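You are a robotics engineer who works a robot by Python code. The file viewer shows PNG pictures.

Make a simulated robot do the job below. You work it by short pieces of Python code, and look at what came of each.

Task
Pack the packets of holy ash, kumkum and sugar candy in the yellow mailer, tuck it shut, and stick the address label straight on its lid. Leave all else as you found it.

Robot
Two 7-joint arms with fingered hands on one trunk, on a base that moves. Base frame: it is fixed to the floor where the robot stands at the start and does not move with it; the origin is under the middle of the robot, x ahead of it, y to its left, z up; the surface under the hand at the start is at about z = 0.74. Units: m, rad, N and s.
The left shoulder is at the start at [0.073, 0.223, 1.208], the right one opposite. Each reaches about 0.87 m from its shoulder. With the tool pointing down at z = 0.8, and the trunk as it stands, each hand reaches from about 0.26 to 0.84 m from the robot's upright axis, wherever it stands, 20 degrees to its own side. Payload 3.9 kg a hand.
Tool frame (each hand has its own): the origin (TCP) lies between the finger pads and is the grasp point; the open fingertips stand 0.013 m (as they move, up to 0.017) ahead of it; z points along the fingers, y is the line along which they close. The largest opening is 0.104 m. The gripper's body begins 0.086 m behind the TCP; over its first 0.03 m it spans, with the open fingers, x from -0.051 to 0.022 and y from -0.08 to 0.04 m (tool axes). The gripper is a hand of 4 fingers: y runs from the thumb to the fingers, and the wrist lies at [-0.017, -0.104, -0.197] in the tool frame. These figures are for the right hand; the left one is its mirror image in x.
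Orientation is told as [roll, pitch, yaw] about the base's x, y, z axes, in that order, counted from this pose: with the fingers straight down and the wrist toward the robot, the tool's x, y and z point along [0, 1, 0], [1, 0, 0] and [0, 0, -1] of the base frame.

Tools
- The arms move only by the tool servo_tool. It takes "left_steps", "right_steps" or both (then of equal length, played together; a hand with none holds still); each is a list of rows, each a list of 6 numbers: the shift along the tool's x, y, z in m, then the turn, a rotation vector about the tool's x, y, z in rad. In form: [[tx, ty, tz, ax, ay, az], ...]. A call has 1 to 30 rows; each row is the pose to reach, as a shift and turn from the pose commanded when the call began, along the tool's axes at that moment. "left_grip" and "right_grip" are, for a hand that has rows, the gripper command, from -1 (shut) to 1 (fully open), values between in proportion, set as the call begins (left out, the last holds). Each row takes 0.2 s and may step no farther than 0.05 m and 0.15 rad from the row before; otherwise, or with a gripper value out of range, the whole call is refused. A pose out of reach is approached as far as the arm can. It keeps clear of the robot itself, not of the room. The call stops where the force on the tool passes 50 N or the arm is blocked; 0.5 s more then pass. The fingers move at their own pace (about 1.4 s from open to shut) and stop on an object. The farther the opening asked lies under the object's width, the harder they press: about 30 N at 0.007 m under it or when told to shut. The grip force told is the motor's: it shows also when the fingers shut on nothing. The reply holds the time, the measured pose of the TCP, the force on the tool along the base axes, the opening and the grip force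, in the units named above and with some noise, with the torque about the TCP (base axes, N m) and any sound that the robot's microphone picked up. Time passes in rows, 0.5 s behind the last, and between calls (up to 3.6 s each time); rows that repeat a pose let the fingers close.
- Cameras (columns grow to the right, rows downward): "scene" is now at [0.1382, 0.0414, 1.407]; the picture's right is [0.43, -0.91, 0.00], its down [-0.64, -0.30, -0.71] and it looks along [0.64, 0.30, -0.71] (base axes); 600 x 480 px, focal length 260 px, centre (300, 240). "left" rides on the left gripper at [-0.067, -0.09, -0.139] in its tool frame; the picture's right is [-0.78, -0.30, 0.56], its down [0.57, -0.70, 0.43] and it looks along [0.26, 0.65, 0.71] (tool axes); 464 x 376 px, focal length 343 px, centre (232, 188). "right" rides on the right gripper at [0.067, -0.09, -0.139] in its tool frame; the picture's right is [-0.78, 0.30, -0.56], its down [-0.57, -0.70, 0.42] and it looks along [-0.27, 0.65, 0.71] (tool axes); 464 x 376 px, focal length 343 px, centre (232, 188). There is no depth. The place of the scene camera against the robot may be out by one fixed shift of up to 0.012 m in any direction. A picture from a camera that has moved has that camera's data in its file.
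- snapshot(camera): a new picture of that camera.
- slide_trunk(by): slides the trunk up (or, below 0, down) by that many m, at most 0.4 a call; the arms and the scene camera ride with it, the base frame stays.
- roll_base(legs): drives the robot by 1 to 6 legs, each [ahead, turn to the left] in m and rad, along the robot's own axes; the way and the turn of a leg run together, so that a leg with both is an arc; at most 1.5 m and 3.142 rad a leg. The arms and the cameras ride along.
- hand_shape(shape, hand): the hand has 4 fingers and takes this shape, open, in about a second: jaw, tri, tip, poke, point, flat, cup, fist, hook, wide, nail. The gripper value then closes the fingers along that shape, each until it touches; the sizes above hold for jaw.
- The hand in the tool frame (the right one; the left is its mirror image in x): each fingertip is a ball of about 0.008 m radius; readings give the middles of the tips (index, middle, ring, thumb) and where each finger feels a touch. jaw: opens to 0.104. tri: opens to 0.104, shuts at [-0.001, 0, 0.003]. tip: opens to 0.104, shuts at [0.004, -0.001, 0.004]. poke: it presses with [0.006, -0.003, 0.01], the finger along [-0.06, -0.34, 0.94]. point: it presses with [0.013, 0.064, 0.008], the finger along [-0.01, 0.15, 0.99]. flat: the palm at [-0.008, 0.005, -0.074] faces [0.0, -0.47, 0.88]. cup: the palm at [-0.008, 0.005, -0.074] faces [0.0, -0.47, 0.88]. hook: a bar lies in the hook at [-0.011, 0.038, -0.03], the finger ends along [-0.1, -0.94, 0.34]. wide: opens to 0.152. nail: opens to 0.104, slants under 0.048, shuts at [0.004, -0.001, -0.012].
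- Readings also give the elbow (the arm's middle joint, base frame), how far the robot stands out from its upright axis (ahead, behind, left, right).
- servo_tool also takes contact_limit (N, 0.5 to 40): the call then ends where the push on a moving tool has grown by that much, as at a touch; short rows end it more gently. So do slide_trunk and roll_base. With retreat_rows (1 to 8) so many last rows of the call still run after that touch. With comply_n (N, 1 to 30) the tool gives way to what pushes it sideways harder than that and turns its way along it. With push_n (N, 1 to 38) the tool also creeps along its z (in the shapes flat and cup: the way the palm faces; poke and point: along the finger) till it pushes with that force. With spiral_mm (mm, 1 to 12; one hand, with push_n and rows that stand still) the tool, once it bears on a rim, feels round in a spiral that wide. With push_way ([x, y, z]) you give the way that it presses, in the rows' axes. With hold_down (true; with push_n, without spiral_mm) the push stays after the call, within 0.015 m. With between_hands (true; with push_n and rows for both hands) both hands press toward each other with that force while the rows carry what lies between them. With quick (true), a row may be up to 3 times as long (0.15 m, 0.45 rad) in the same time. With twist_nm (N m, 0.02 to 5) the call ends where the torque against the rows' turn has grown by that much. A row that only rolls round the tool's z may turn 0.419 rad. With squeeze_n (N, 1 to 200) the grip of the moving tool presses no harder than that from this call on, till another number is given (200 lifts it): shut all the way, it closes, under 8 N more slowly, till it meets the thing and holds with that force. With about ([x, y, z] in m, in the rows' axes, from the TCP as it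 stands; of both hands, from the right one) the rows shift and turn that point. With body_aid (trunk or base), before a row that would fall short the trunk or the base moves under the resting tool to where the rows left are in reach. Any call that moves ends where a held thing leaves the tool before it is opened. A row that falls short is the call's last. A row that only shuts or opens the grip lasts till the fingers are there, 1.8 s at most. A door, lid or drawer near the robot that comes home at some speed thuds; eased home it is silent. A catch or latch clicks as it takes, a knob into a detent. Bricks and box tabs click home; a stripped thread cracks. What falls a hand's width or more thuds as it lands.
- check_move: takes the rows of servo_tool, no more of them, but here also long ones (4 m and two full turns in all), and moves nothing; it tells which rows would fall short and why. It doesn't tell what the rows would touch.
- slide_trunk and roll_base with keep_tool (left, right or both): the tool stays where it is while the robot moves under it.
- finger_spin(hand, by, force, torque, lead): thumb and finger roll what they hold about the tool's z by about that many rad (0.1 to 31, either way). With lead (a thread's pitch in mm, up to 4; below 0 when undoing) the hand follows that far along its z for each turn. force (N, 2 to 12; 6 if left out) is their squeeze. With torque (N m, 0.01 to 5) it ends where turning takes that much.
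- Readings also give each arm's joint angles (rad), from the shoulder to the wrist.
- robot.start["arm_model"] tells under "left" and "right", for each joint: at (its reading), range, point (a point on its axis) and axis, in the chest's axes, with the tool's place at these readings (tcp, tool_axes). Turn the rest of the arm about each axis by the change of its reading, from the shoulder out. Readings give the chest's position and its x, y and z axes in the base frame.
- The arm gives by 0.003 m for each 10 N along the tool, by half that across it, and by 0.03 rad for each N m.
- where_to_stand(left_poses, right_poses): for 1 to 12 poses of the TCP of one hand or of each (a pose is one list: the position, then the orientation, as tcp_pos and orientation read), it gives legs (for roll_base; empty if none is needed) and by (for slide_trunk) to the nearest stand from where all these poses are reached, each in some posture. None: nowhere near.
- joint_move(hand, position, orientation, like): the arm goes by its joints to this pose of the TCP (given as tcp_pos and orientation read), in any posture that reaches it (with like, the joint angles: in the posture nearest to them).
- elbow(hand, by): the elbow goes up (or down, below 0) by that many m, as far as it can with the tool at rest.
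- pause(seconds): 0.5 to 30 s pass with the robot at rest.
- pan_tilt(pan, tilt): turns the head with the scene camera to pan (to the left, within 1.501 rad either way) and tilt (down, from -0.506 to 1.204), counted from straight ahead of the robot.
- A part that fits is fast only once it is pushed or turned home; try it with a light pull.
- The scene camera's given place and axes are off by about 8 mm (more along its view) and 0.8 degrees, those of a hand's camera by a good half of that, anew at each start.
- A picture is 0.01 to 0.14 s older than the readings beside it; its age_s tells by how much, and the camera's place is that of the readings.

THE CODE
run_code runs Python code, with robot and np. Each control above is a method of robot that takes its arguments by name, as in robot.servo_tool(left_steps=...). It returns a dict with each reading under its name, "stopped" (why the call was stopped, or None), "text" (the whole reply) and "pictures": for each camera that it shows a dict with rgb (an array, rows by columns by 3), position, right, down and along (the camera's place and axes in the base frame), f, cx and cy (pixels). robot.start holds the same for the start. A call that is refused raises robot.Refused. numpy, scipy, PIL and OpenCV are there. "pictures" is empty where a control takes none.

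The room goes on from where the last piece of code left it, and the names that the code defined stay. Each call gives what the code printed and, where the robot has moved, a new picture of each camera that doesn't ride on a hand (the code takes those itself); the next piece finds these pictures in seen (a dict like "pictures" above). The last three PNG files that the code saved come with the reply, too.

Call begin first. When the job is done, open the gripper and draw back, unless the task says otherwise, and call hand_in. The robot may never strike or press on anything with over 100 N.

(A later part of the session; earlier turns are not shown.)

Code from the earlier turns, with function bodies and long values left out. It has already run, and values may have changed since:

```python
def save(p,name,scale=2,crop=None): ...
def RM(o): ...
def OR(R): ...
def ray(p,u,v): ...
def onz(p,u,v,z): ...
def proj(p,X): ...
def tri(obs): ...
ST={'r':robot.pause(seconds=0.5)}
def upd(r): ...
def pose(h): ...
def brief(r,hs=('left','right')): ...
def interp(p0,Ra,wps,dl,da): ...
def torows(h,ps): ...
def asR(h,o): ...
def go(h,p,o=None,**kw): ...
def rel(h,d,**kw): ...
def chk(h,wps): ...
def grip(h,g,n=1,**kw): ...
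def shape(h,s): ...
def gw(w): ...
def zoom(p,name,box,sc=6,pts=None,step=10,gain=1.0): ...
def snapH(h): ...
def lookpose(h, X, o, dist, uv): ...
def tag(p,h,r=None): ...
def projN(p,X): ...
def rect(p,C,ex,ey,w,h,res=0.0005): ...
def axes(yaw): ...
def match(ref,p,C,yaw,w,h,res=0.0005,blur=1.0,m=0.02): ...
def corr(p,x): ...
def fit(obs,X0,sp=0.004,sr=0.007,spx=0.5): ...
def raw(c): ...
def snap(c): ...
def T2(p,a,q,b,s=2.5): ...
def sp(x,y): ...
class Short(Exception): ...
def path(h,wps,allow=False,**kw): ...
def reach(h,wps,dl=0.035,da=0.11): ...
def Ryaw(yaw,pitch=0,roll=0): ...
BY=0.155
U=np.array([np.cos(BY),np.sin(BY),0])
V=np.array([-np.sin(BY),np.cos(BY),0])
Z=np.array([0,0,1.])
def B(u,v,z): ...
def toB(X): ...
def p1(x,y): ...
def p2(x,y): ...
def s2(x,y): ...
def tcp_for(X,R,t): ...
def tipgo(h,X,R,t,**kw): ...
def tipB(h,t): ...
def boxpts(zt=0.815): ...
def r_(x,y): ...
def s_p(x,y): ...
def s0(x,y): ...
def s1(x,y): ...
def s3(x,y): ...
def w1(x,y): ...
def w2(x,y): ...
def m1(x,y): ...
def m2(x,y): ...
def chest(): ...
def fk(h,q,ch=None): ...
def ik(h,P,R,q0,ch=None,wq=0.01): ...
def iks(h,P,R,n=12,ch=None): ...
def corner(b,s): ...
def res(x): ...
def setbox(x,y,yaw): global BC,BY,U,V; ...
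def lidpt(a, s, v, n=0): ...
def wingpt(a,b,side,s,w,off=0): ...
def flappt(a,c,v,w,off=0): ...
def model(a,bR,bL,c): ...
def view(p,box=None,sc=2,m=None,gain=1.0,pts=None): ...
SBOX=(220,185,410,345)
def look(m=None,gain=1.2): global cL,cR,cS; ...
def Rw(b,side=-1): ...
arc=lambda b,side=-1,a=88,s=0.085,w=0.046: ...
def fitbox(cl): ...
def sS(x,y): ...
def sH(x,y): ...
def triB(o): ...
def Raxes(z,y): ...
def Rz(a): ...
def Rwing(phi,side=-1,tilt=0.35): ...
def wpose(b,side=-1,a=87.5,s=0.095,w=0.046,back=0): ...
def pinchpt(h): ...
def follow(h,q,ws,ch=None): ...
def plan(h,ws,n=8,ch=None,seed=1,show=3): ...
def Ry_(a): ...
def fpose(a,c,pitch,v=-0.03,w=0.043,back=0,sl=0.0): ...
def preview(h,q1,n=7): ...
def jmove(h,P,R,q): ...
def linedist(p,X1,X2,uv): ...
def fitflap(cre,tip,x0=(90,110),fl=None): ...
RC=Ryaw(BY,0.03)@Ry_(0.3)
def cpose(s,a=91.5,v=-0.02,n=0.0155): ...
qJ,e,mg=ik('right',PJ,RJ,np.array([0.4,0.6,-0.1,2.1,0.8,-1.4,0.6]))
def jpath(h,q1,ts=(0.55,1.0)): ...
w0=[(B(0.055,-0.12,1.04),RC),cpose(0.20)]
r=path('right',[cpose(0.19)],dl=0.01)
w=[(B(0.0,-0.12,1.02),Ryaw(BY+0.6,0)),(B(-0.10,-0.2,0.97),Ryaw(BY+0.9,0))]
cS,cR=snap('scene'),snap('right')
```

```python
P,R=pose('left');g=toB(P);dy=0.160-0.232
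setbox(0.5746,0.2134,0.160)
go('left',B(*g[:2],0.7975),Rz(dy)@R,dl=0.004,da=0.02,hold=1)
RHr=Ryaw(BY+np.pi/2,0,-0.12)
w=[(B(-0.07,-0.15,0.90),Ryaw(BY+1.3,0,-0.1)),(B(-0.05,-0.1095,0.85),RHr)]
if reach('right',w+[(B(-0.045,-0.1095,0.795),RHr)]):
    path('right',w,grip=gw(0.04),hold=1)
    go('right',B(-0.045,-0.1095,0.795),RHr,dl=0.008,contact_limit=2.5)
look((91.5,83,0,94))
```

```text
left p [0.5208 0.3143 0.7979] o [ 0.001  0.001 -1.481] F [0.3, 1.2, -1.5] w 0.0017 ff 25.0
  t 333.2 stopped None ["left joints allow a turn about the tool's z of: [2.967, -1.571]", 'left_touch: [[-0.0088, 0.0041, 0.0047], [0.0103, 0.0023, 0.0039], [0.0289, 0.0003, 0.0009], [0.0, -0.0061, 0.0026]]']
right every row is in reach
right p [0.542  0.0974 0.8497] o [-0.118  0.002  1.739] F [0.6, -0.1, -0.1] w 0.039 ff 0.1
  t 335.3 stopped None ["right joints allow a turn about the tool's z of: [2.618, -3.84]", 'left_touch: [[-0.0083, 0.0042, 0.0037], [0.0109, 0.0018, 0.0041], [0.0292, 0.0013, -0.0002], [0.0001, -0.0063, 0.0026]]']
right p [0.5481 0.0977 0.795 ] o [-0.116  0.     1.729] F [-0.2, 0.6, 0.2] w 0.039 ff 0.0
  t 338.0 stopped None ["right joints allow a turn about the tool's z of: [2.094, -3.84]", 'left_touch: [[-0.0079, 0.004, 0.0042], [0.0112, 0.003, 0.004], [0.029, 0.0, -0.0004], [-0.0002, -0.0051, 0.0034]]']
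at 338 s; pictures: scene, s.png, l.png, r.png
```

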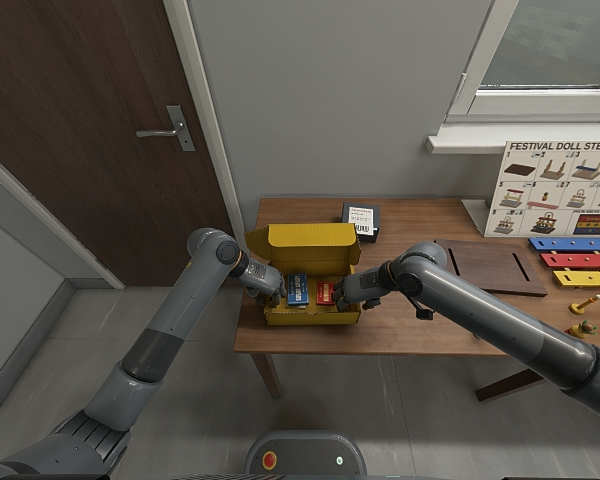

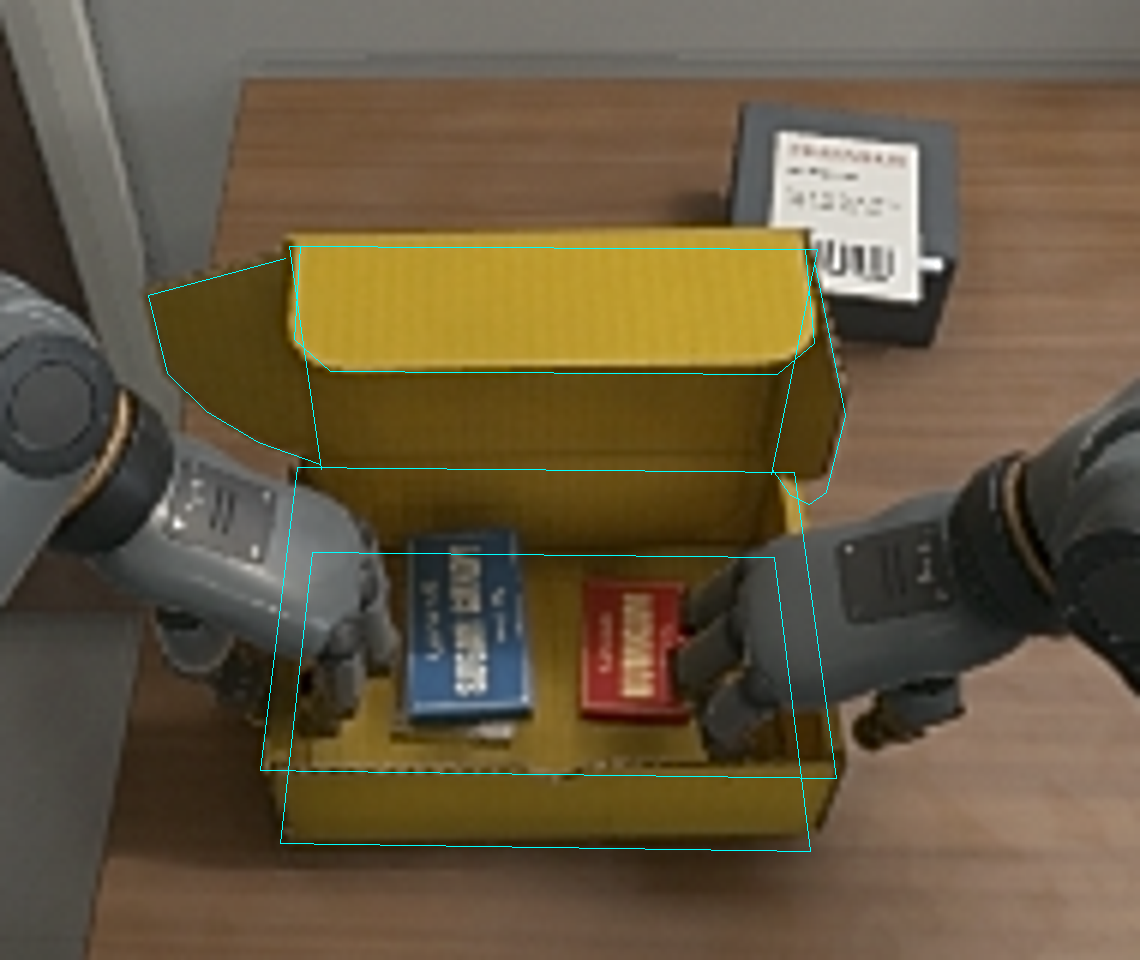

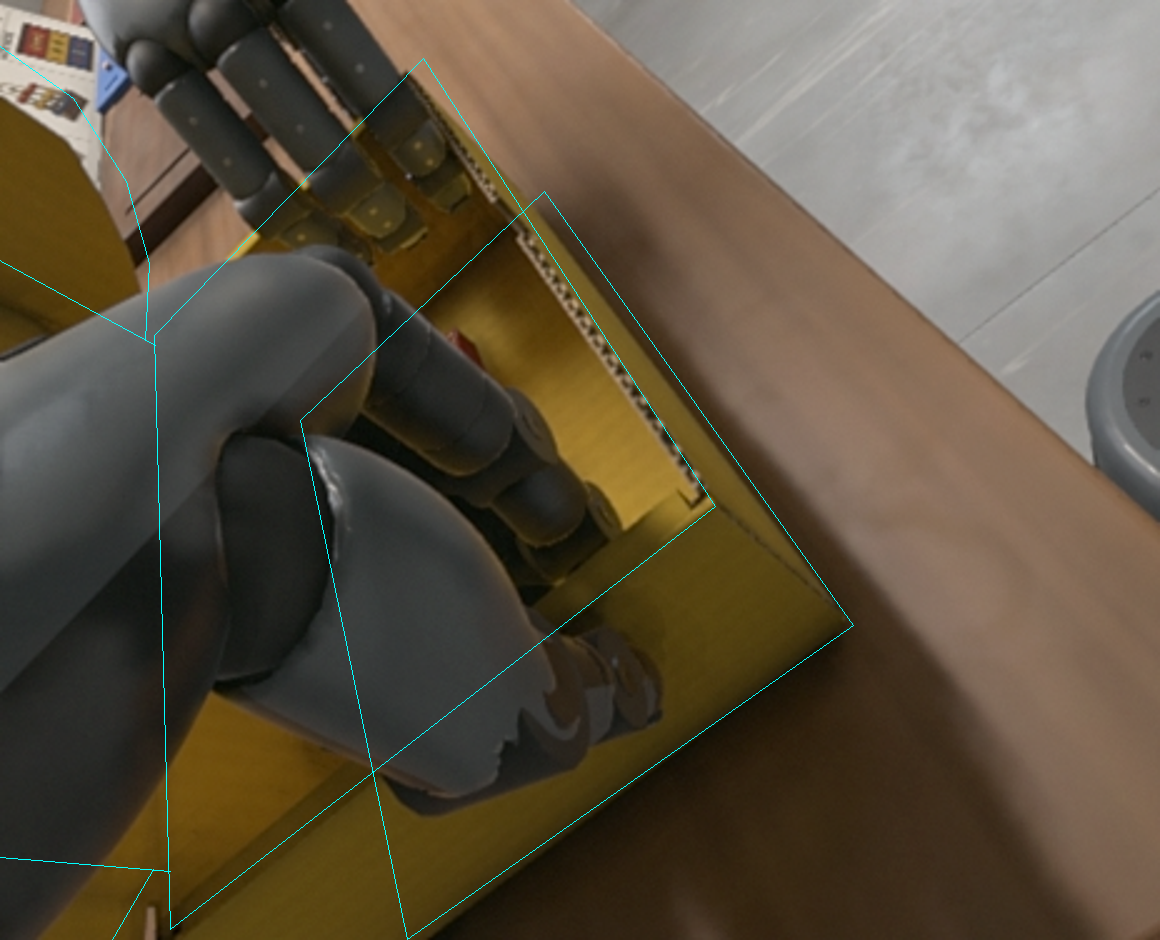

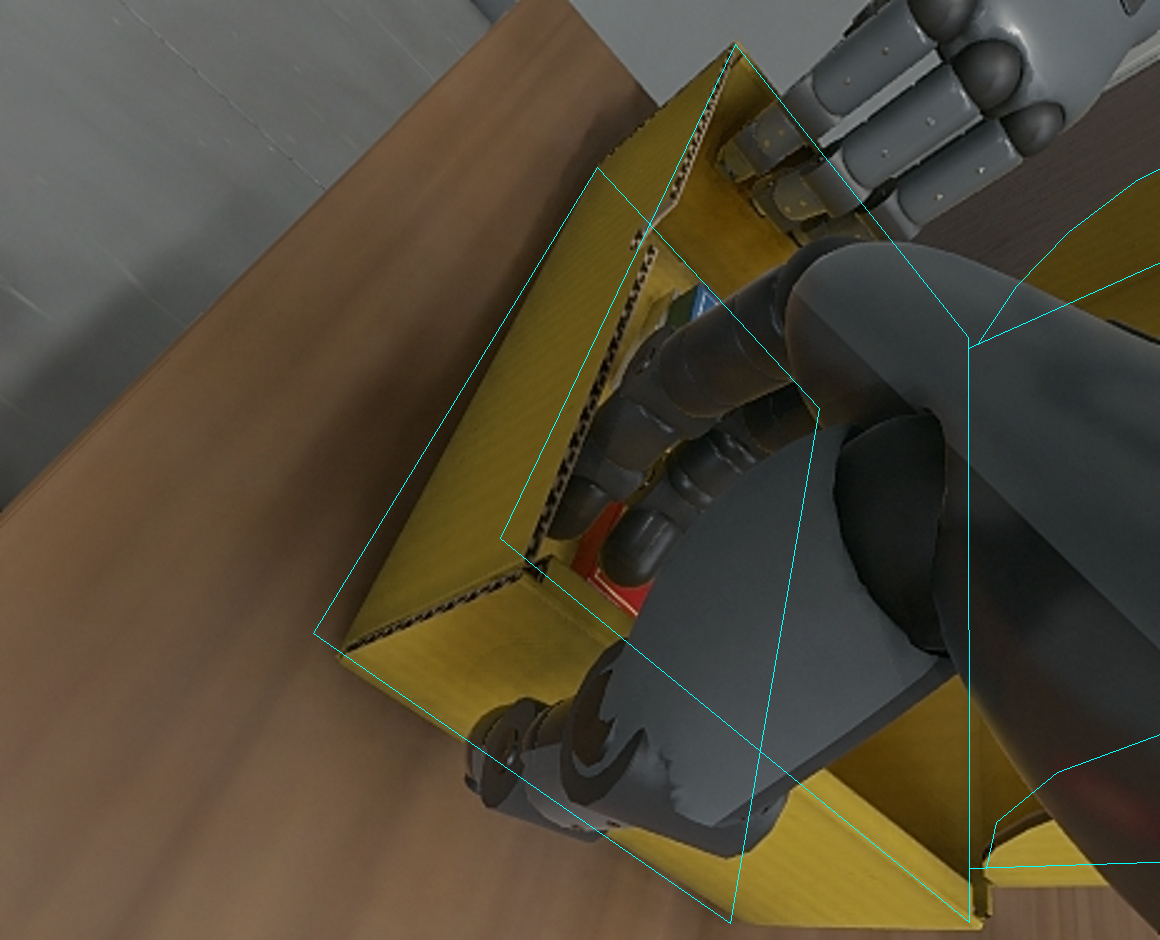

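```python
grip('left',gw(0.04),2)
r=grip('right',-1,5,squeeze_n=25)
P,R=pose('left');go('left',P+0.06*Z-0.01*U,R,dl=0.015)
go('left',B(-0.05,0.22,0.91),Ryaw(BY-1.2,-0.35))
shape('left','tip')
look((91.5,83,0,94))
print(ST['r']['left_joint angles'])
```

```text
left p [0.5206 0.3141 0.7982] o [ 0.001  0.001 -1.481] F [-0.2, -0.4, 0.2] w 0.0396 ff 0.0
  t 339.7 stopped None ["left joints allow a turn about the tool's z of: [2.967, -1.571]"]
right p [0.5483 0.0978 0.7946] o [-0.115  0.002  1.73 ] F [0.2, 0.7, -0.4] w 0.0026 ff 25.1
  t 342.3 stopped None ["right joints allow a turn about the tool's z of: [2.094, -3.84]", 'right_touch: [[0.0072, 0.0003, 0.0039], [-0.0103, -0.0003, 0.0039], [-0.0306, -0.0013, 0.0003], [0.0002, -0.0101, 0.0019]]']
left p [0.5105 0.3131 0.8573] o [ 0.002  0.001 -1.481] F [0.9, 0.5, -0.2] w 0.0397 ff 0.0
  t 343.7 stopped None ["left joints allow a turn about the tool's z of: [2.967, -1.92]", 'right_touch: [[0.0066, 0.0, 0.0031], [-0.0114, -0.0004, 0.0038], [-0.0304, -0.001, -0.0005], [-0.0003, -0.0107, 0.003]]']
left p [0.4888 0.4219 0.9093] o [-0.004 -0.354 -1.034] F [-0.4, -0.1, 0.5] w 0.0397 ff 0.1
  t 345.4 stopped None ["left joints allow a turn about the tool's z of: [2.967, -1.396]", 'right_touch: [[0.0067, 0.0, 0.0026], [-0.0114, -0.0004, 0.004], [-0.03, -0.0009, 0.001], [0.0004, -0.0101, 0.0023]]']
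left tip [[-0.0122, 0.0566, 0.0031], [0.0107, -0.0038, -0.0415], [0.0299, -0.0073, -0.0496], [-0.0002, -0.0595, 0.0014]] 0.092
[-0.091, 0.297, 0.206, 2.227, 1.281, -1.627, -0.883]
at 346 s; pictures: scene, s.png, l.png, r.png
```

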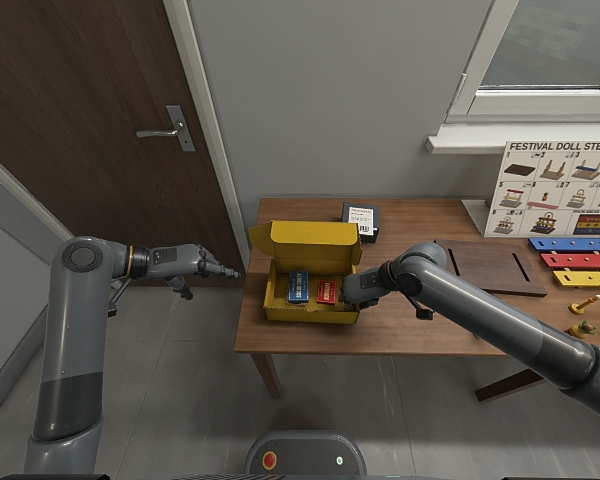

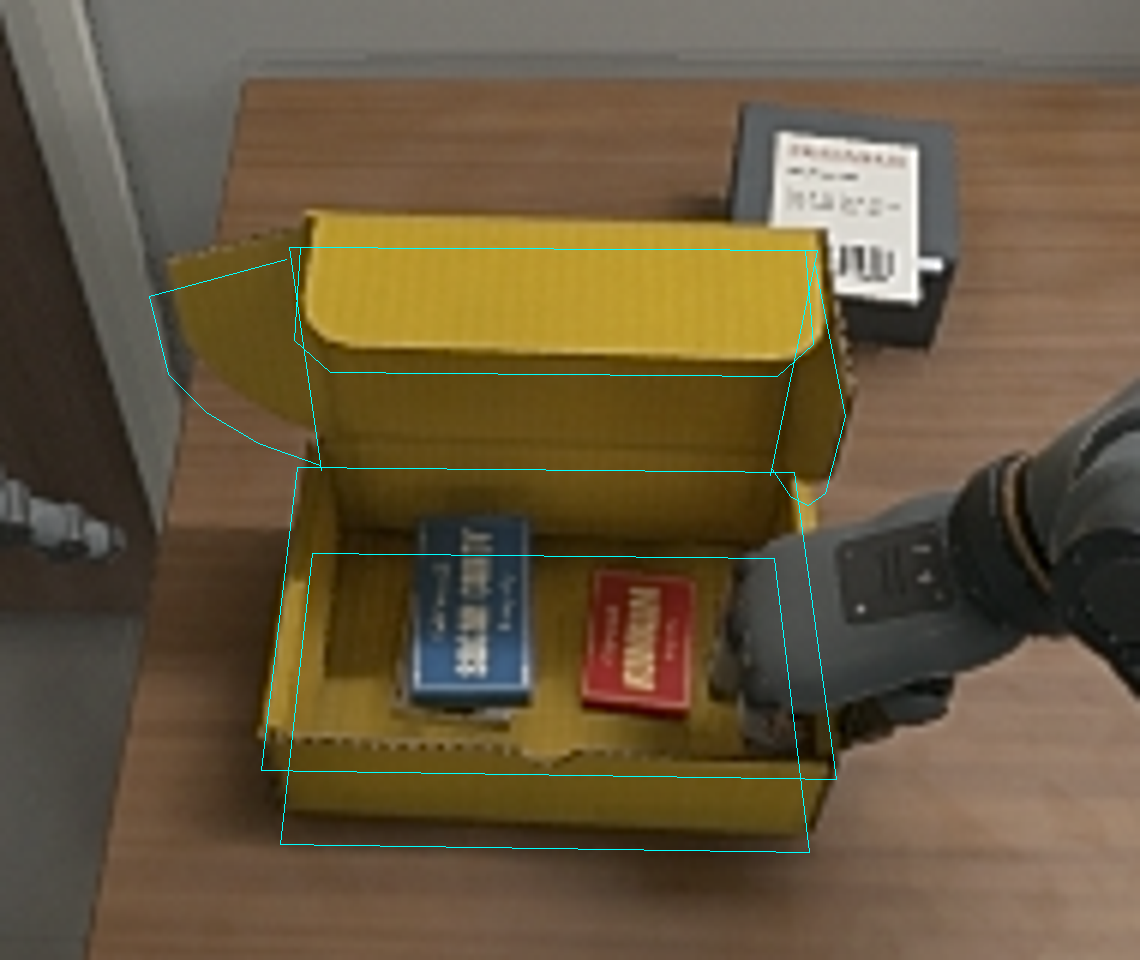

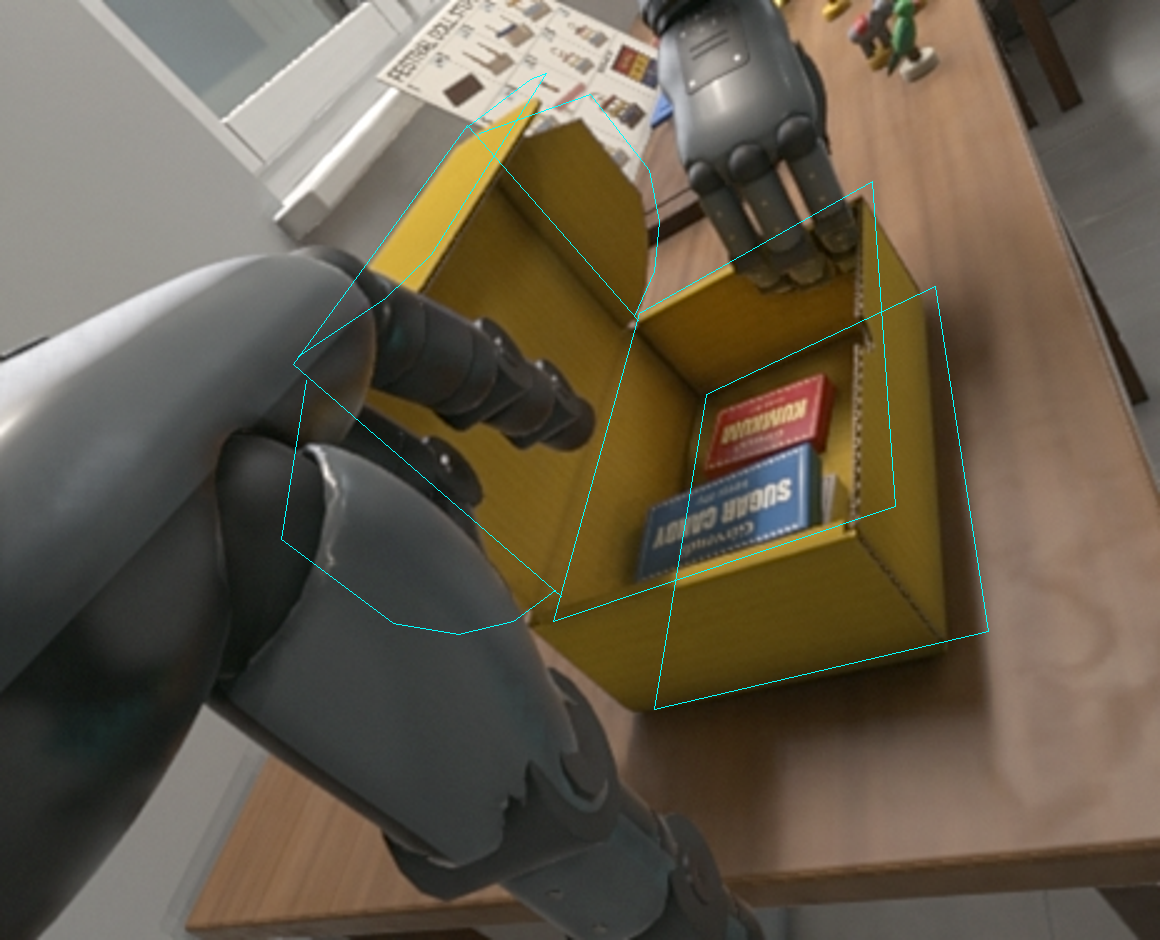

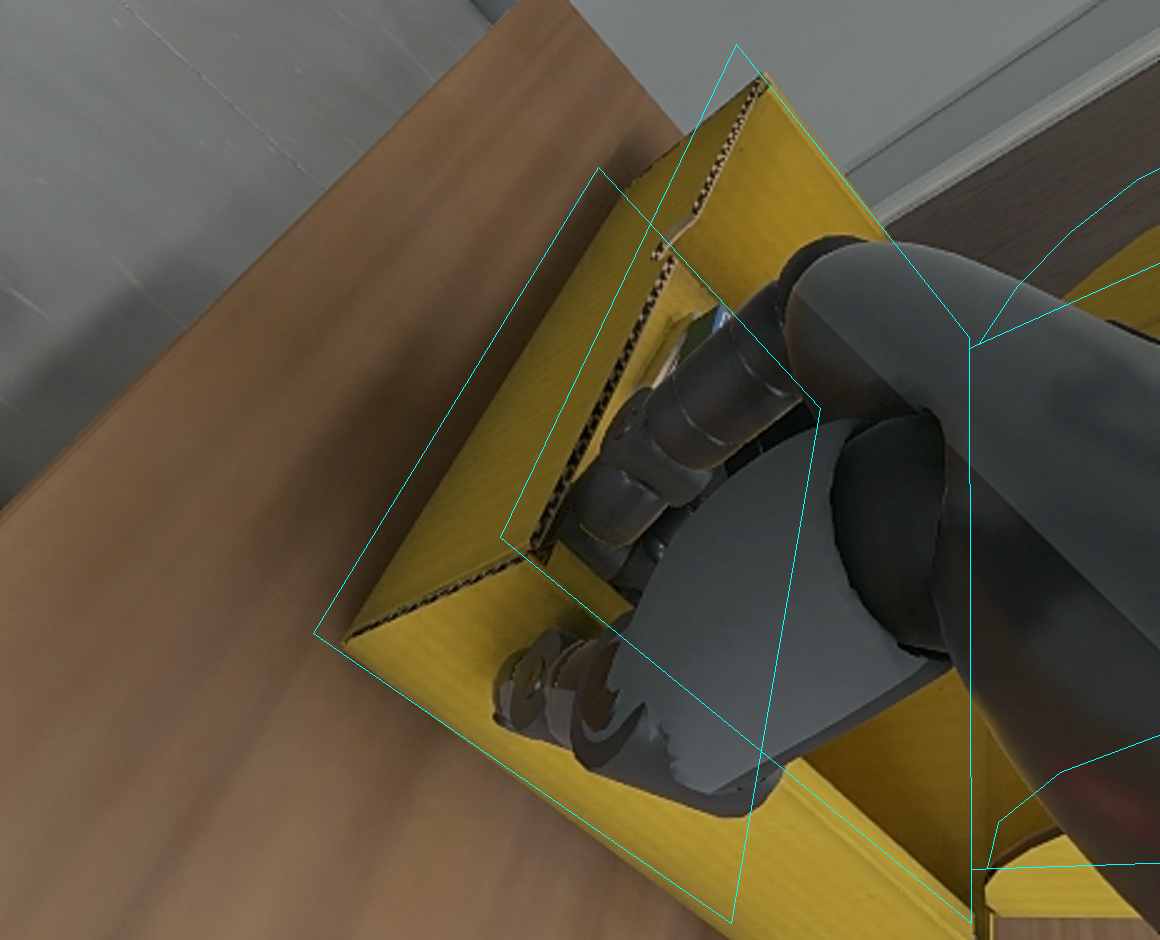

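```python
x=fitbox([(cS,(-1,1,1),sS(258,733)),(cS,(-1,-1,1),sS(838,763)),(cS,(-1,-1,0),sS(813,836)),(cS,(-1,1,0),sS(279,812)),(cL,(-1,-1,1),sH(864,196)),(cL,(-1,1,1),sH(858,535)),(cL,(-1,1,0),sH(946,648)),(cL,(1,1,1),sH(529,626)),(cL,(1,1,0),sH(637,713)),(cR,(-1,-1,1),sH(526,557)),(cR,(-1,-1,0),sH(340,646)),(cR,(-1,1,1),sH(766,72))])
setbox(*x);BH=x.copy()
def wposeL(b,a=90,w=0.045,dl=0.0,back=0,ph=None):
    R=Rwing(min(b,60+(b-60)*0.55) if ph is None else ph,1)
    P=tcp_for(wingpt(a,b,1,0.095,w),R,pinchpt('left'))-back*R[:,2]
    c=pose('right')[0]; return (c+Rz(dl)@(P-c),R)
w0=[wposeL(0,91,back=0.07),wposeL(0,91)]
WL=[wposeL(*f) for f in [(15,88),(30,86),(45,85),(60,85,0.044,-0.01),(75,85,0.044,-0.02),(90,86,0.044,-0.035),(105,86,0.043,-0.05),(120,86,0.042,-0.07),(132,86,0.042,-0.09),(142,86,0.042,-0.11)]]
if not reach('left',w0+WL): plan('left',w0+WL,n=5)
```

```text
[0.5852 0.2144 0.1276] [ 0.6  0.8 -1.5  0.  -1.6  0.1  0.3  0.1 -1.5 -2.  -1.6 -4.6  1.3 -1.8
  0.9 -1.2 -2.2 -1.6  2.7 -2.1  0.8 -1.5 -1.3  1.3]
left every row is in reach
at 346 s; pictures: scene
```

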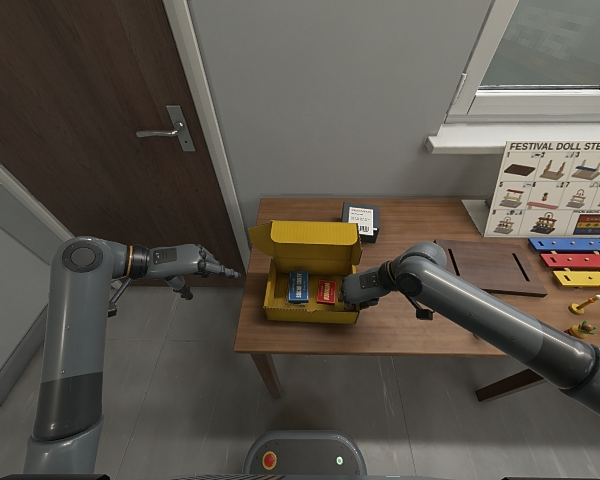

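```python
path('left',[(B(-0.02,0.25,0.93),Raxes(-V*0.8-Z*0.6,U-0.3*V))]+w0[:1],grip=gw(0.035),hold=1)
path('left',w0[1:],dl=0.012,hold=1)
r=grip('left',-1,4,squeeze_n=12)
print(tipB('left',pinchpt('left')))
for seg in (WL[:3],WL[3:5],WL[5:7]):
    r=path('left',seg,dl=0.008,da=0.07,hold=3);brief(r,('right',))
look((86,83,105,94))
```

```text
left p [0.636  0.4401 0.934 ] o [-1.218 -0.002  0.123] F [0.1, -0.4, -0.2] w 0.0371 ff 0.1
  t 350.1 stopped None ["left joints allow a turn about the tool's z of: [1.571, -2.618]", 'right_touch: [[0.0069, 0.0001, 0.0034], [-0.0111, -0.0007, 0.0041], [-0.0298, -0.0017, 0.001], [0.0, -0.0099, 0.0035]]']
left p [0.6438 0.3779 0.9071] o [-1.226 -0.003  0.133] F [-0.1, -0.5, -0.3] w 0.0371 ff 0.1
  t 351.9 stopped None ["left joints allow a turn about the tool's z of: [1.571, -2.793]", 'right_touch: [[0.0065, 0.0, 0.0028], [-0.0108, -0.0011, 0.0036], [-0.0303, -0.0021, 0.0002], [0.0003, -0.0099, 0.003]]']
left p [0.6439 0.3777 0.907 ] o [-1.224  0.     0.133] F [0.9, -0.6, -0.2] w 0.004 ff 12.5
  t 355.1 stopped None ["left joints allow a turn about the tool's z of: [1.571, -2.793]", 'left_touch: [[-0.0067, 0.0034, 0.0037], -, -, [0.0001, 0.0007, 0.0016]]', 'right_touch: [[0.0068, 0.0001, 0.0031], [-0.0107, -0.0008, 0.0045], [-0.0301, -0.0012, 0.0005], [-0.0001, -0.0095, 0.0034]]']
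[0.0758 0.1506 0.9088]
left p [0.5984 0.3624 0.9043] o [-1.217 -0.001  0.917] F [0.6, 3.4, 0.6] w 0.0032 ff 12.2
  t 359.5 stopped None ["left joints allow a turn about the tool's z of: [4.712, 0.0]", 'left_touch: [[-0.0065, 0.0043, 0.002], -, -, [-0.0016, 0.0023, 0.0028]]', 'right_touch: [[0.007, -0.0009, 0.0027], [-0.0102, -0.0014, 0.0042], [-0.0304, -0.002, 0.0], [0.0009, -0.0102, 0.0027]]']
right p [0.5478 0.0969 0.7953] o [-0.117  0.002  1.73 ] F [-1.0, -2.8, 0.0] w 0.0011 ff 25.2
  t 359.5 stopped None ["left joints allow a turn about the tool's z of: [4.712, 0.0]", 'left_touch: [[-0.0065, 0.0043, 0.002], -, -, [-0.0016, 0.0023, 0.0028]]', 'right_touch: [[0.007, -0.0009, 0.0027], [-0.0102, -0.0014, 0.0042], [-0.0304, -0.002, 0.0], [0.0009, -0.0102, 0.0027]]']
left p [0.5947 0.3352 0.9045] o [-1.221 -0.002  1.315] F [0.0, 3.2, 0.2] w 0.0035 ff 11.8
  t 361.6 stopped None ["left joints allow a turn about the tool's z of: [4.189, -0.873]", 'left_touch: [[-0.0074, 0.0044, 0.003], -, -, [-0.0006, 0.0021, 0.0017]]', 'right_touch: [[0.0062, -0.0012, 0.002], [-0.0107, -0.0027, 0.0037], [-0.0284, -0.0023, 0.0], [0.0003, -0.0106, 0.003]]']
right p [0.548  0.0968 0.7953] o [-0.117  0.004  1.726] F [-0.3, -2.5, -0.2] w 0.0011 ff 24.9
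  t 361.6 stopped None ["left joints allow a turn about the tool's z of: [4.189, -0.873]", 'left_touch: [[-0.0074, 0.0044, 0.003], -, -, [-0.0006, 0.0021, 0.0017]]', 'right_touch: [[0.0062, -0.0012, 0.002], [-0.0107, -0.0027, 0.0037], [-0.0284, -0.0023, 0.0], [0.0003, -0.0106, 0.003]]']
left p [0.6051 0.3083 0.9035] o [-1.216  0.002  1.603] F [0.6, 2.8, 1.4] w 0.0035 ff 12.1
  t 363.5 stopped None ["left joints allow a turn about the tool's z of: [3.84, -1.396]", 'left_touch: [[-0.0076, 0.0043, 0.0036], -, -, [-0.002, 0.0014, 0.0015]]', 'right_touch: [[0.0074, 0.0001, 0.0031], [-0.0103, -0.0015, 0.0041], [-0.029, -0.004, 0.0], [0.0, -0.0112, 0.0032]]']
right p [0.5481 0.0971 0.7954] o [-0.115  0.002  1.724] F [0.5, -2.2, 0.1] w 0.0009 ff 25.4
  t 363.5 stopped None ["left joints allow a turn about the tool's z of: [3.84, -1.396]", 'left_touch: [[-0.0076, 0.0043, 0.0036], -, -, [-0.002, 0.0014, 0.0015]]', 'right_touch: [[0.0074, 0.0001, 0.0031], [-0.0103, -0.0015, 0.0041], [-0.029, -0.004, 0.0], [0.0, -0.0112, 0.0032]]']
at 364 s; pictures: scene, s.png, l.png, r.png
```

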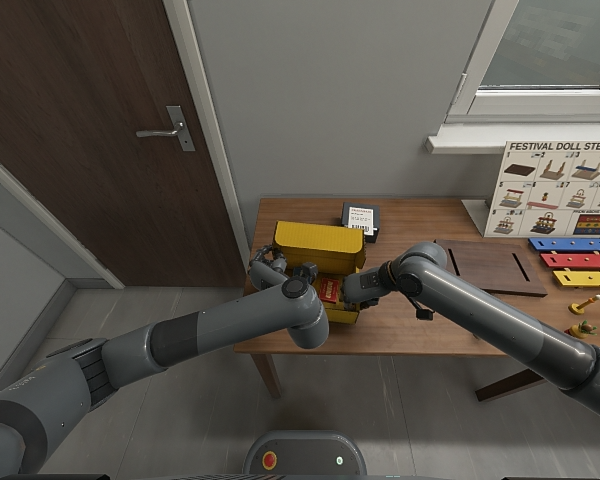

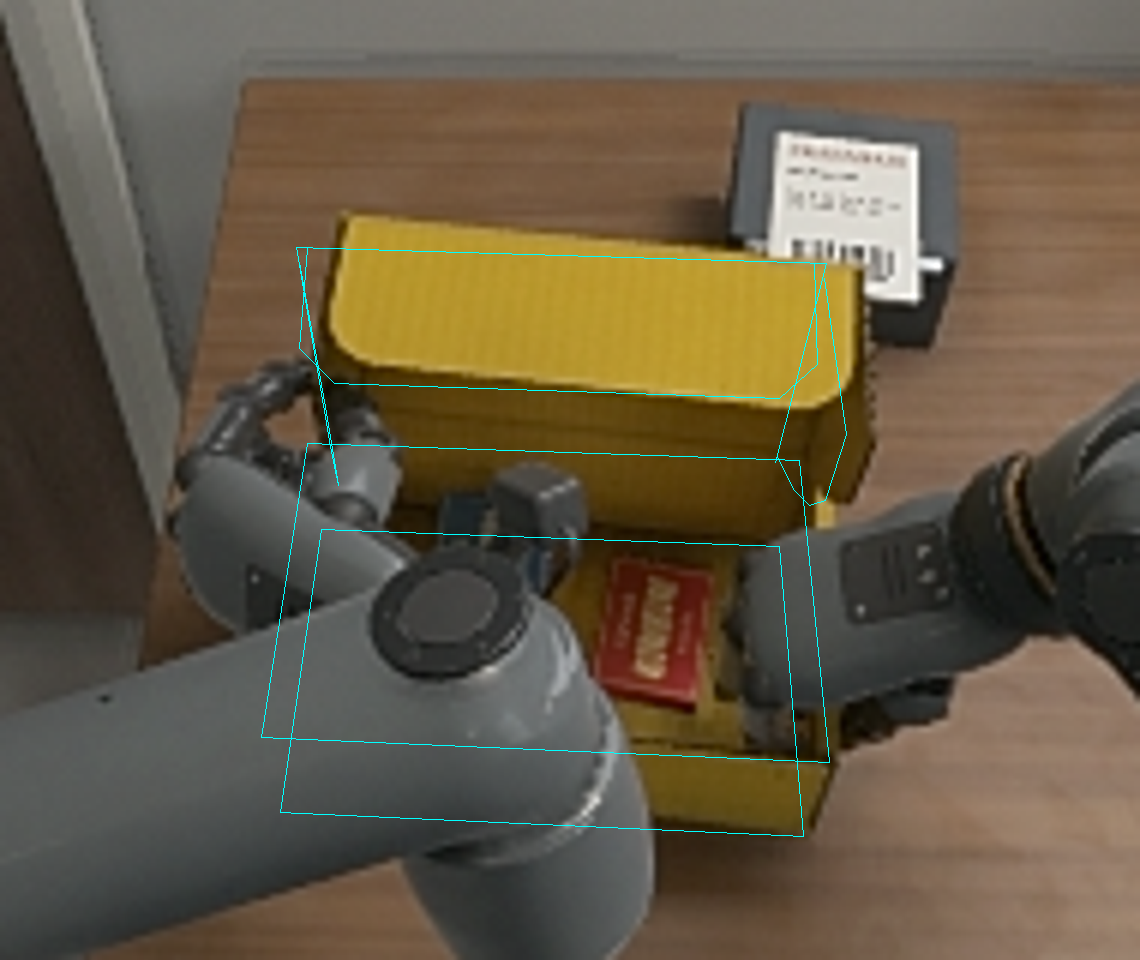

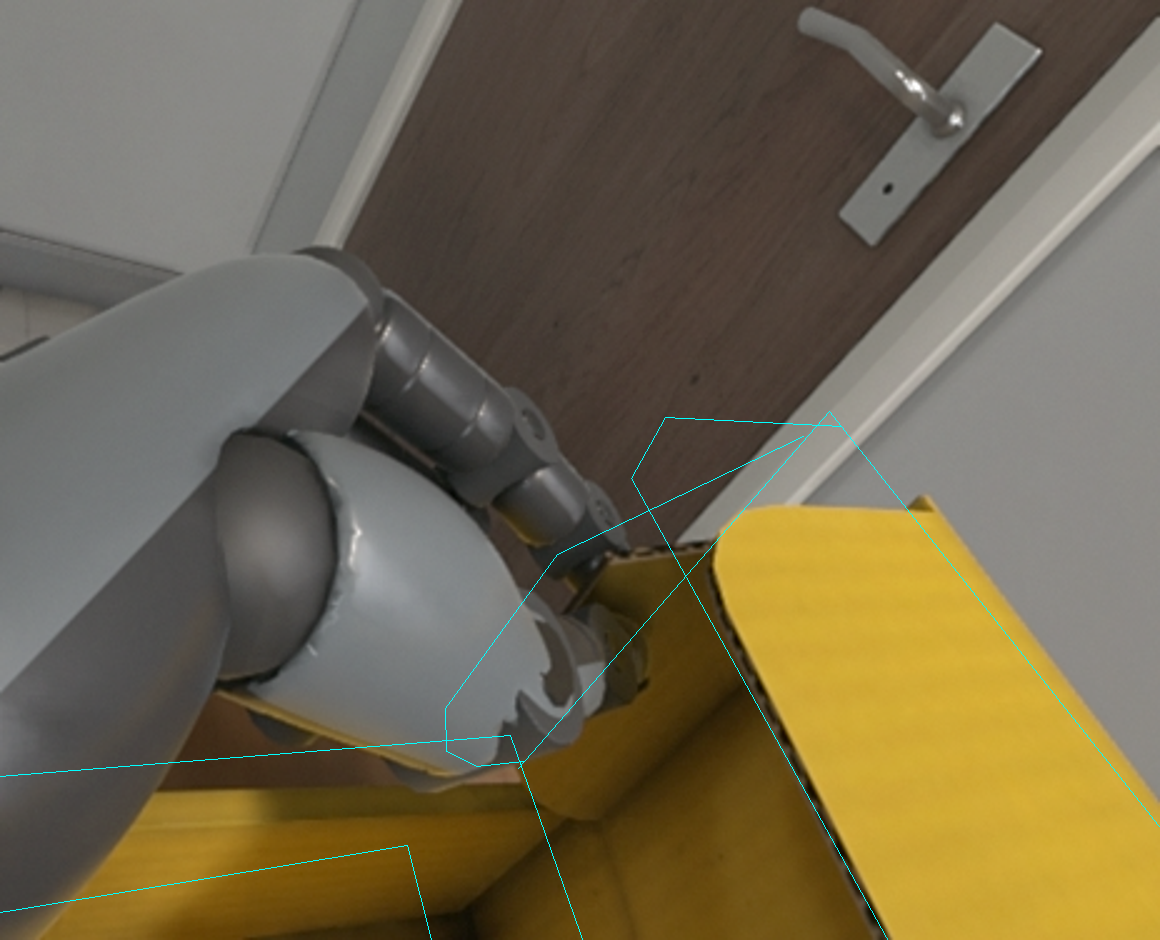

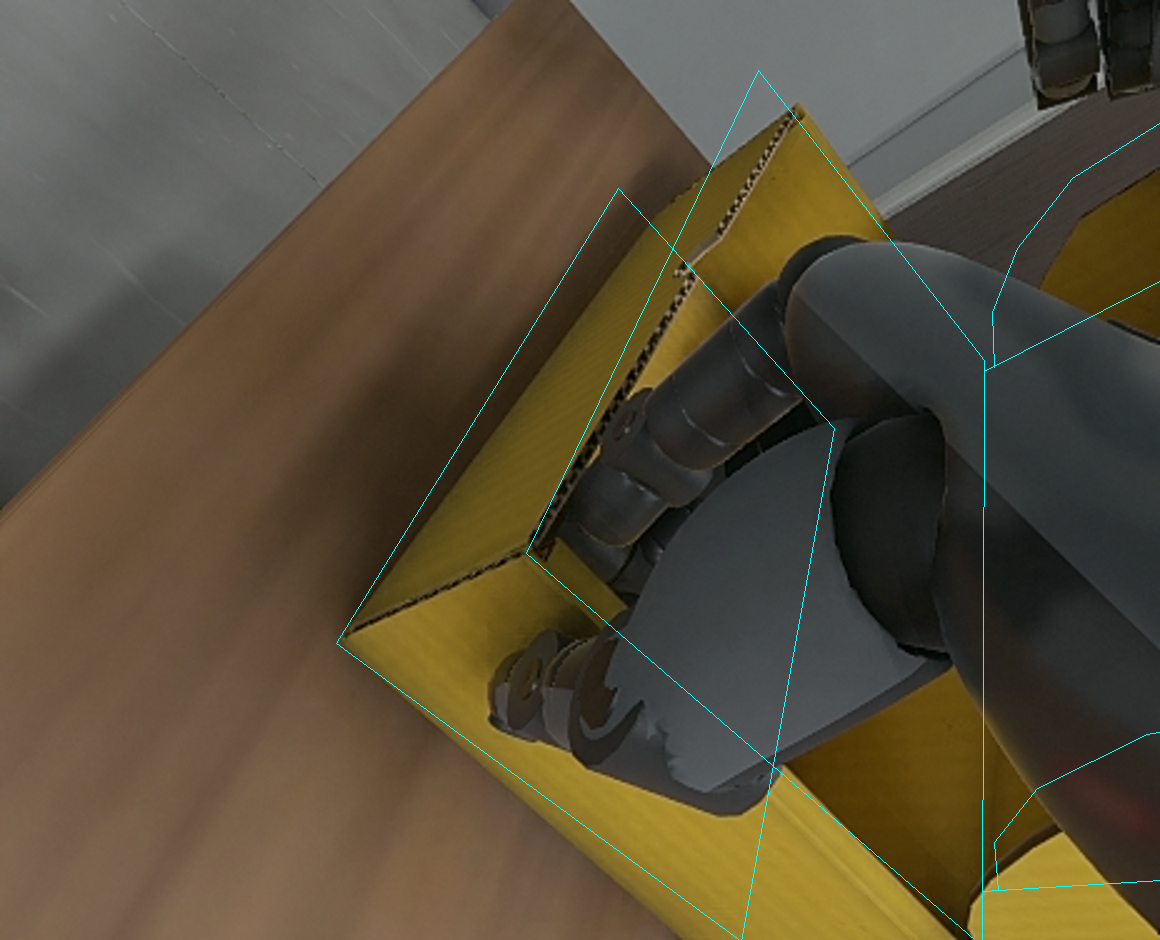

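```python
for seg in (WL[7:8],WL[8:9],WL[9:]):
    if not reach('left',seg): break
    r=path('left',seg,dl=0.006,da=0.06,hold=3);print(tipB('left',pinchpt('left')))
    if np.linalg.norm(r['left_contact_force'])>9: break
look()
```

```text
left every row is in reach
left p [0.6146 0.299  0.9067] o [-1.223  0.     1.749] F [-0.6, 2.2, 0.7] w 0.003 ff 11.5
  t 364.8 stopped None ["left joints allow a turn about the tool's z of: [3.491, -1.571]", 'left_touch: [[-0.0072, 0.0049, 0.0033], -, -, [-0.0012, 0.0013, 0.002]]', 'right_touch: [[0.0075, 0.0002, 0.0034], [-0.0101, -0.0019, 0.0031], [-0.0293, -0.0035, -0.0006], [-0.0004, -0.0102, 0.0035]]']
[0.044  0.0771 0.9085]
left every row is in reach
left p [0.6221 0.291  0.9047] o [-1.223  0.004  1.869] F [0.1, 1.7, 0.9] w 0.003 ff 12.2
  t 366.1 stopped None ["left joints allow a turn about the tool's z of: [3.142, -1.396]", 'left_touch: [[-0.0071, 0.004, 0.0043], -, -, [-0.0015, 0.0012, 0.0019]]', 'right_touch: [[0.0084, 0.0001, 0.0031], [-0.0092, -0.0019, 0.0036], [-0.0287, -0.0055, -0.0003], [-0.0004, -0.0107, 0.0031]]']
[0.0507 0.0687 0.9065]
left every row is in reach
left p [0.6321 0.2842 0.9063] o [-1.224  0.005  1.964] F [0.0, 2.6, 1.9] w 0.003 ff 11.9
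  t 367.4 stopped None ["left joints allow a turn about the tool's z of: [3.142, -0.524]", 'left_touch: [[-0.0067, 0.0041, 0.0045], -, -, [-0.001, 0.0013, 0.0018]]', 'right_touch: [[0.009, 0.0012, 0.0037], [-0.0101, -0.0022, 0.0041], [-0.0278, -0.0045, -0.0011], [-0.0004, -0.0099, 0.0027]]']
[0.06   0.0611 0.9081]
at 367 s; pictures: scene, s.png, l.png, r.png
```

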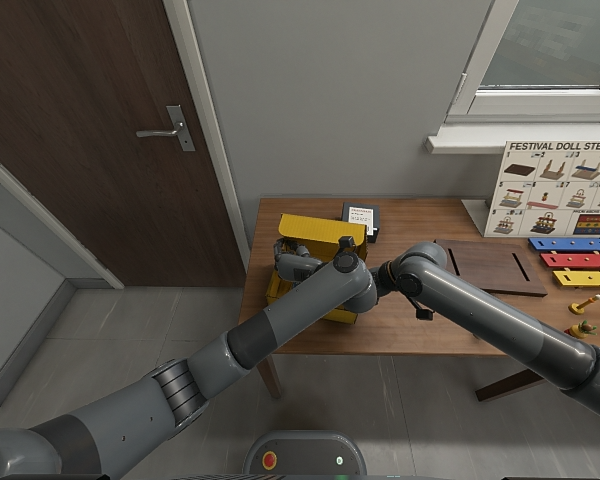

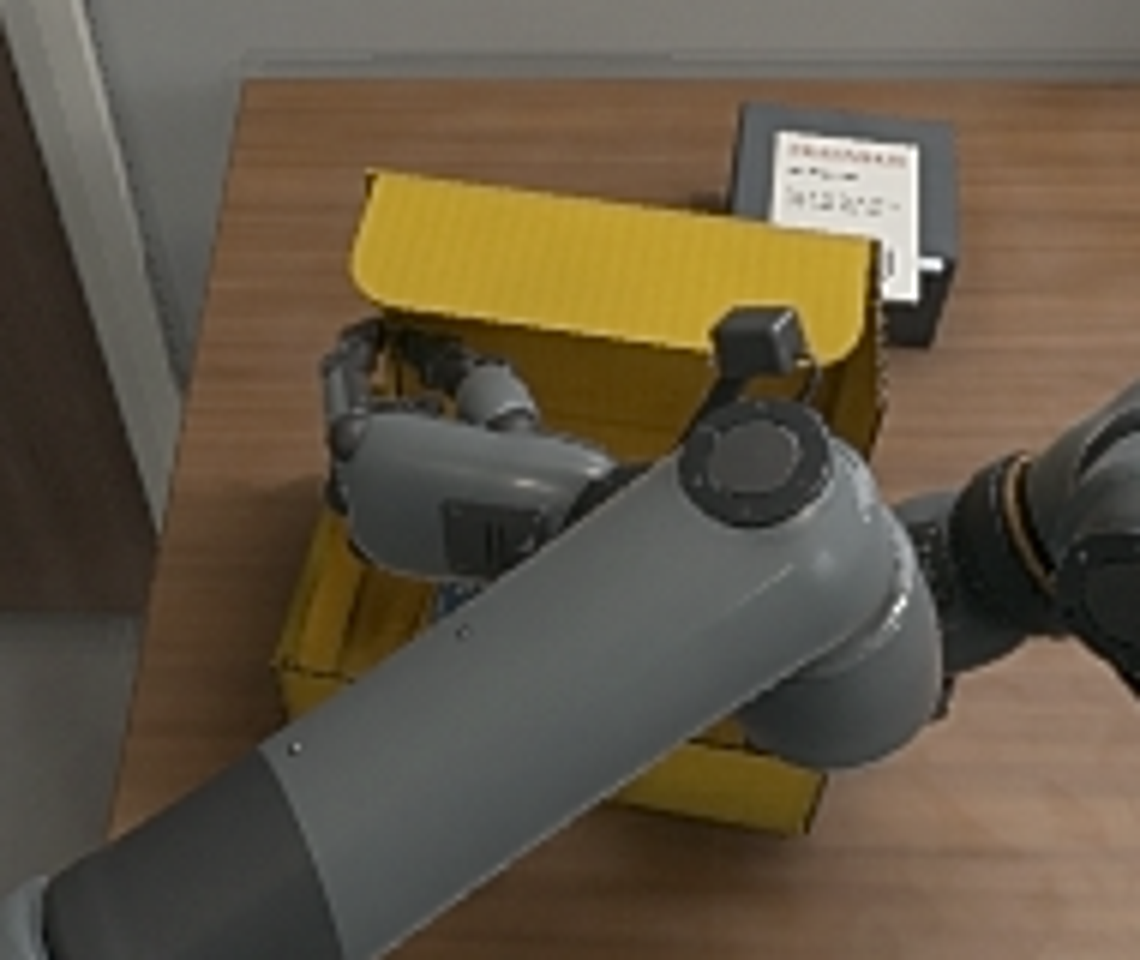

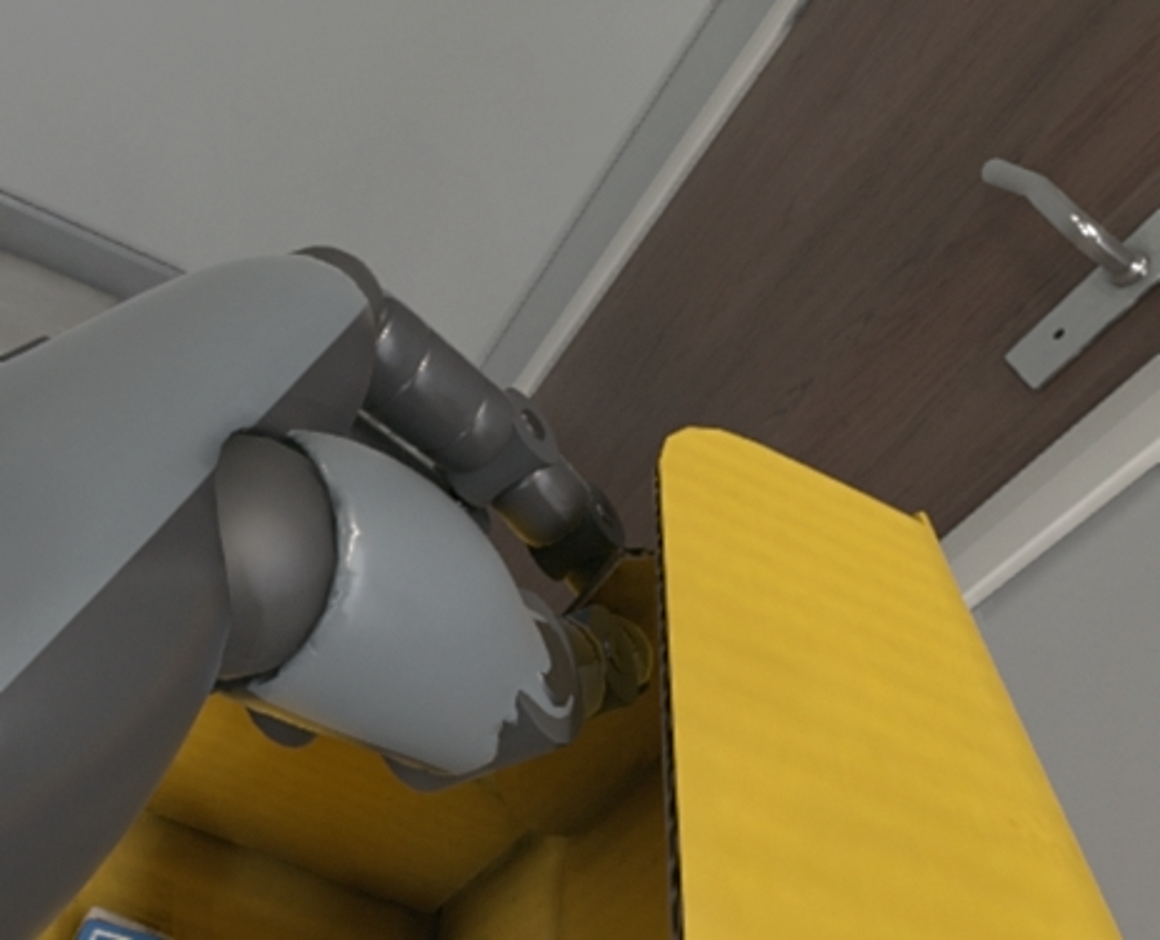

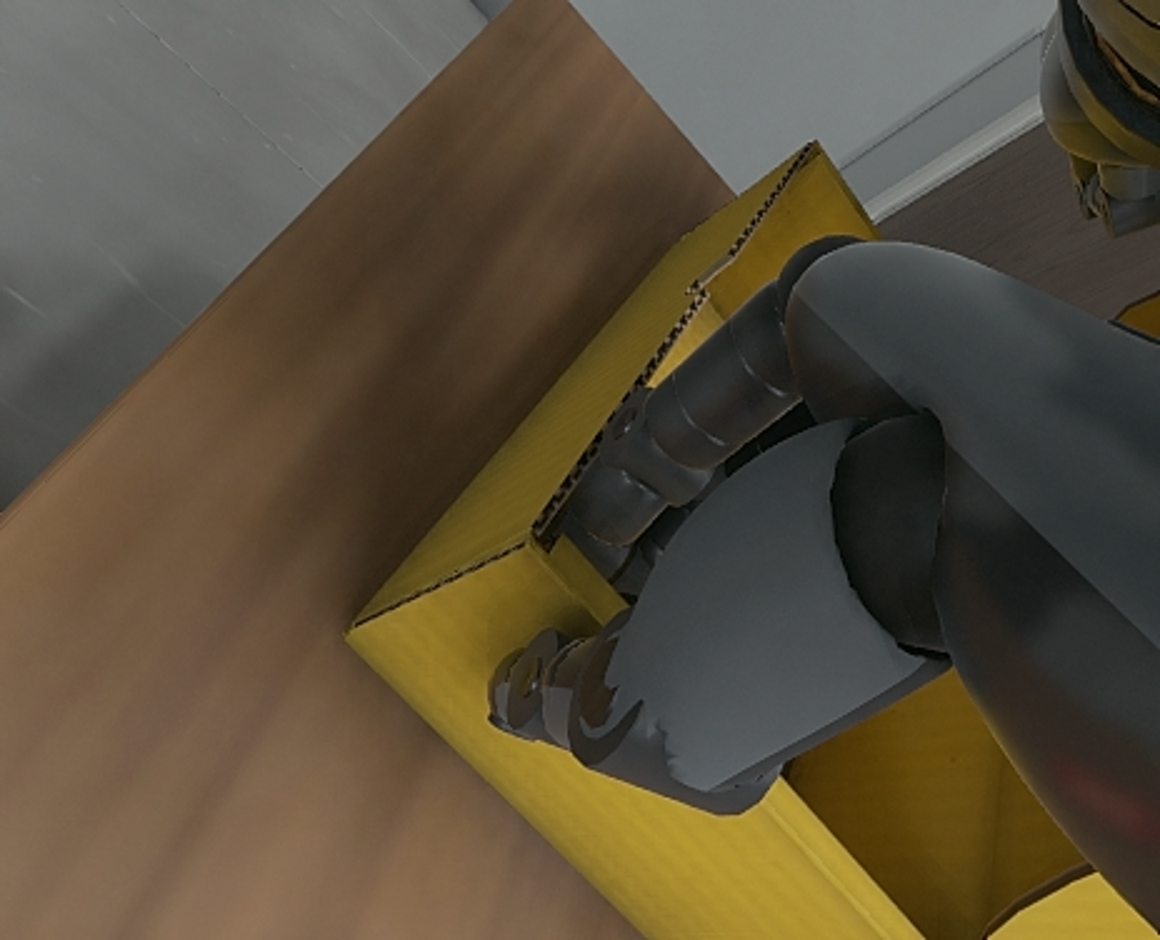

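```python
Lc,e=triB([(cS,*sS(368,172)),(cL,*sH(920,513))]);Rc=toB(onz(cS,*sS(879,241),Lc[2]-0.008));print(Lc,e,Rc)
Tp,e=triB([(cS,*sS(385,322)),(cL,*sH(622,552))]);print('tip',Tp,e)
def ang(Lc,Rc,pp):
    d=(Lc-Rc)[:2];d/=np.linalg.norm(d);n=np.array([-d[1],d[0]]);q=(pp-Lc)[:2]
    return np.degrees(np.arctan2(q@n,q@d)),np.linalg.norm(q)
print(ang(Lc,Rc,tipB('left',pinchpt('left'))),ang(Lc,Rc,Tp))
```

```text
[0.1147 0.0815 0.953 ] 0.1 [ 0.0905 -0.131   0.945 ]
tip [0.0571 0.0708 0.9205] 3.2
(np.float64(116.95123223058374), np.float64(0.05841331939298413)) (np.float64(106.9589505918998), np.float64(0.05865329727079188))
at 367 s; pictures: none, as the robot has not moved
```

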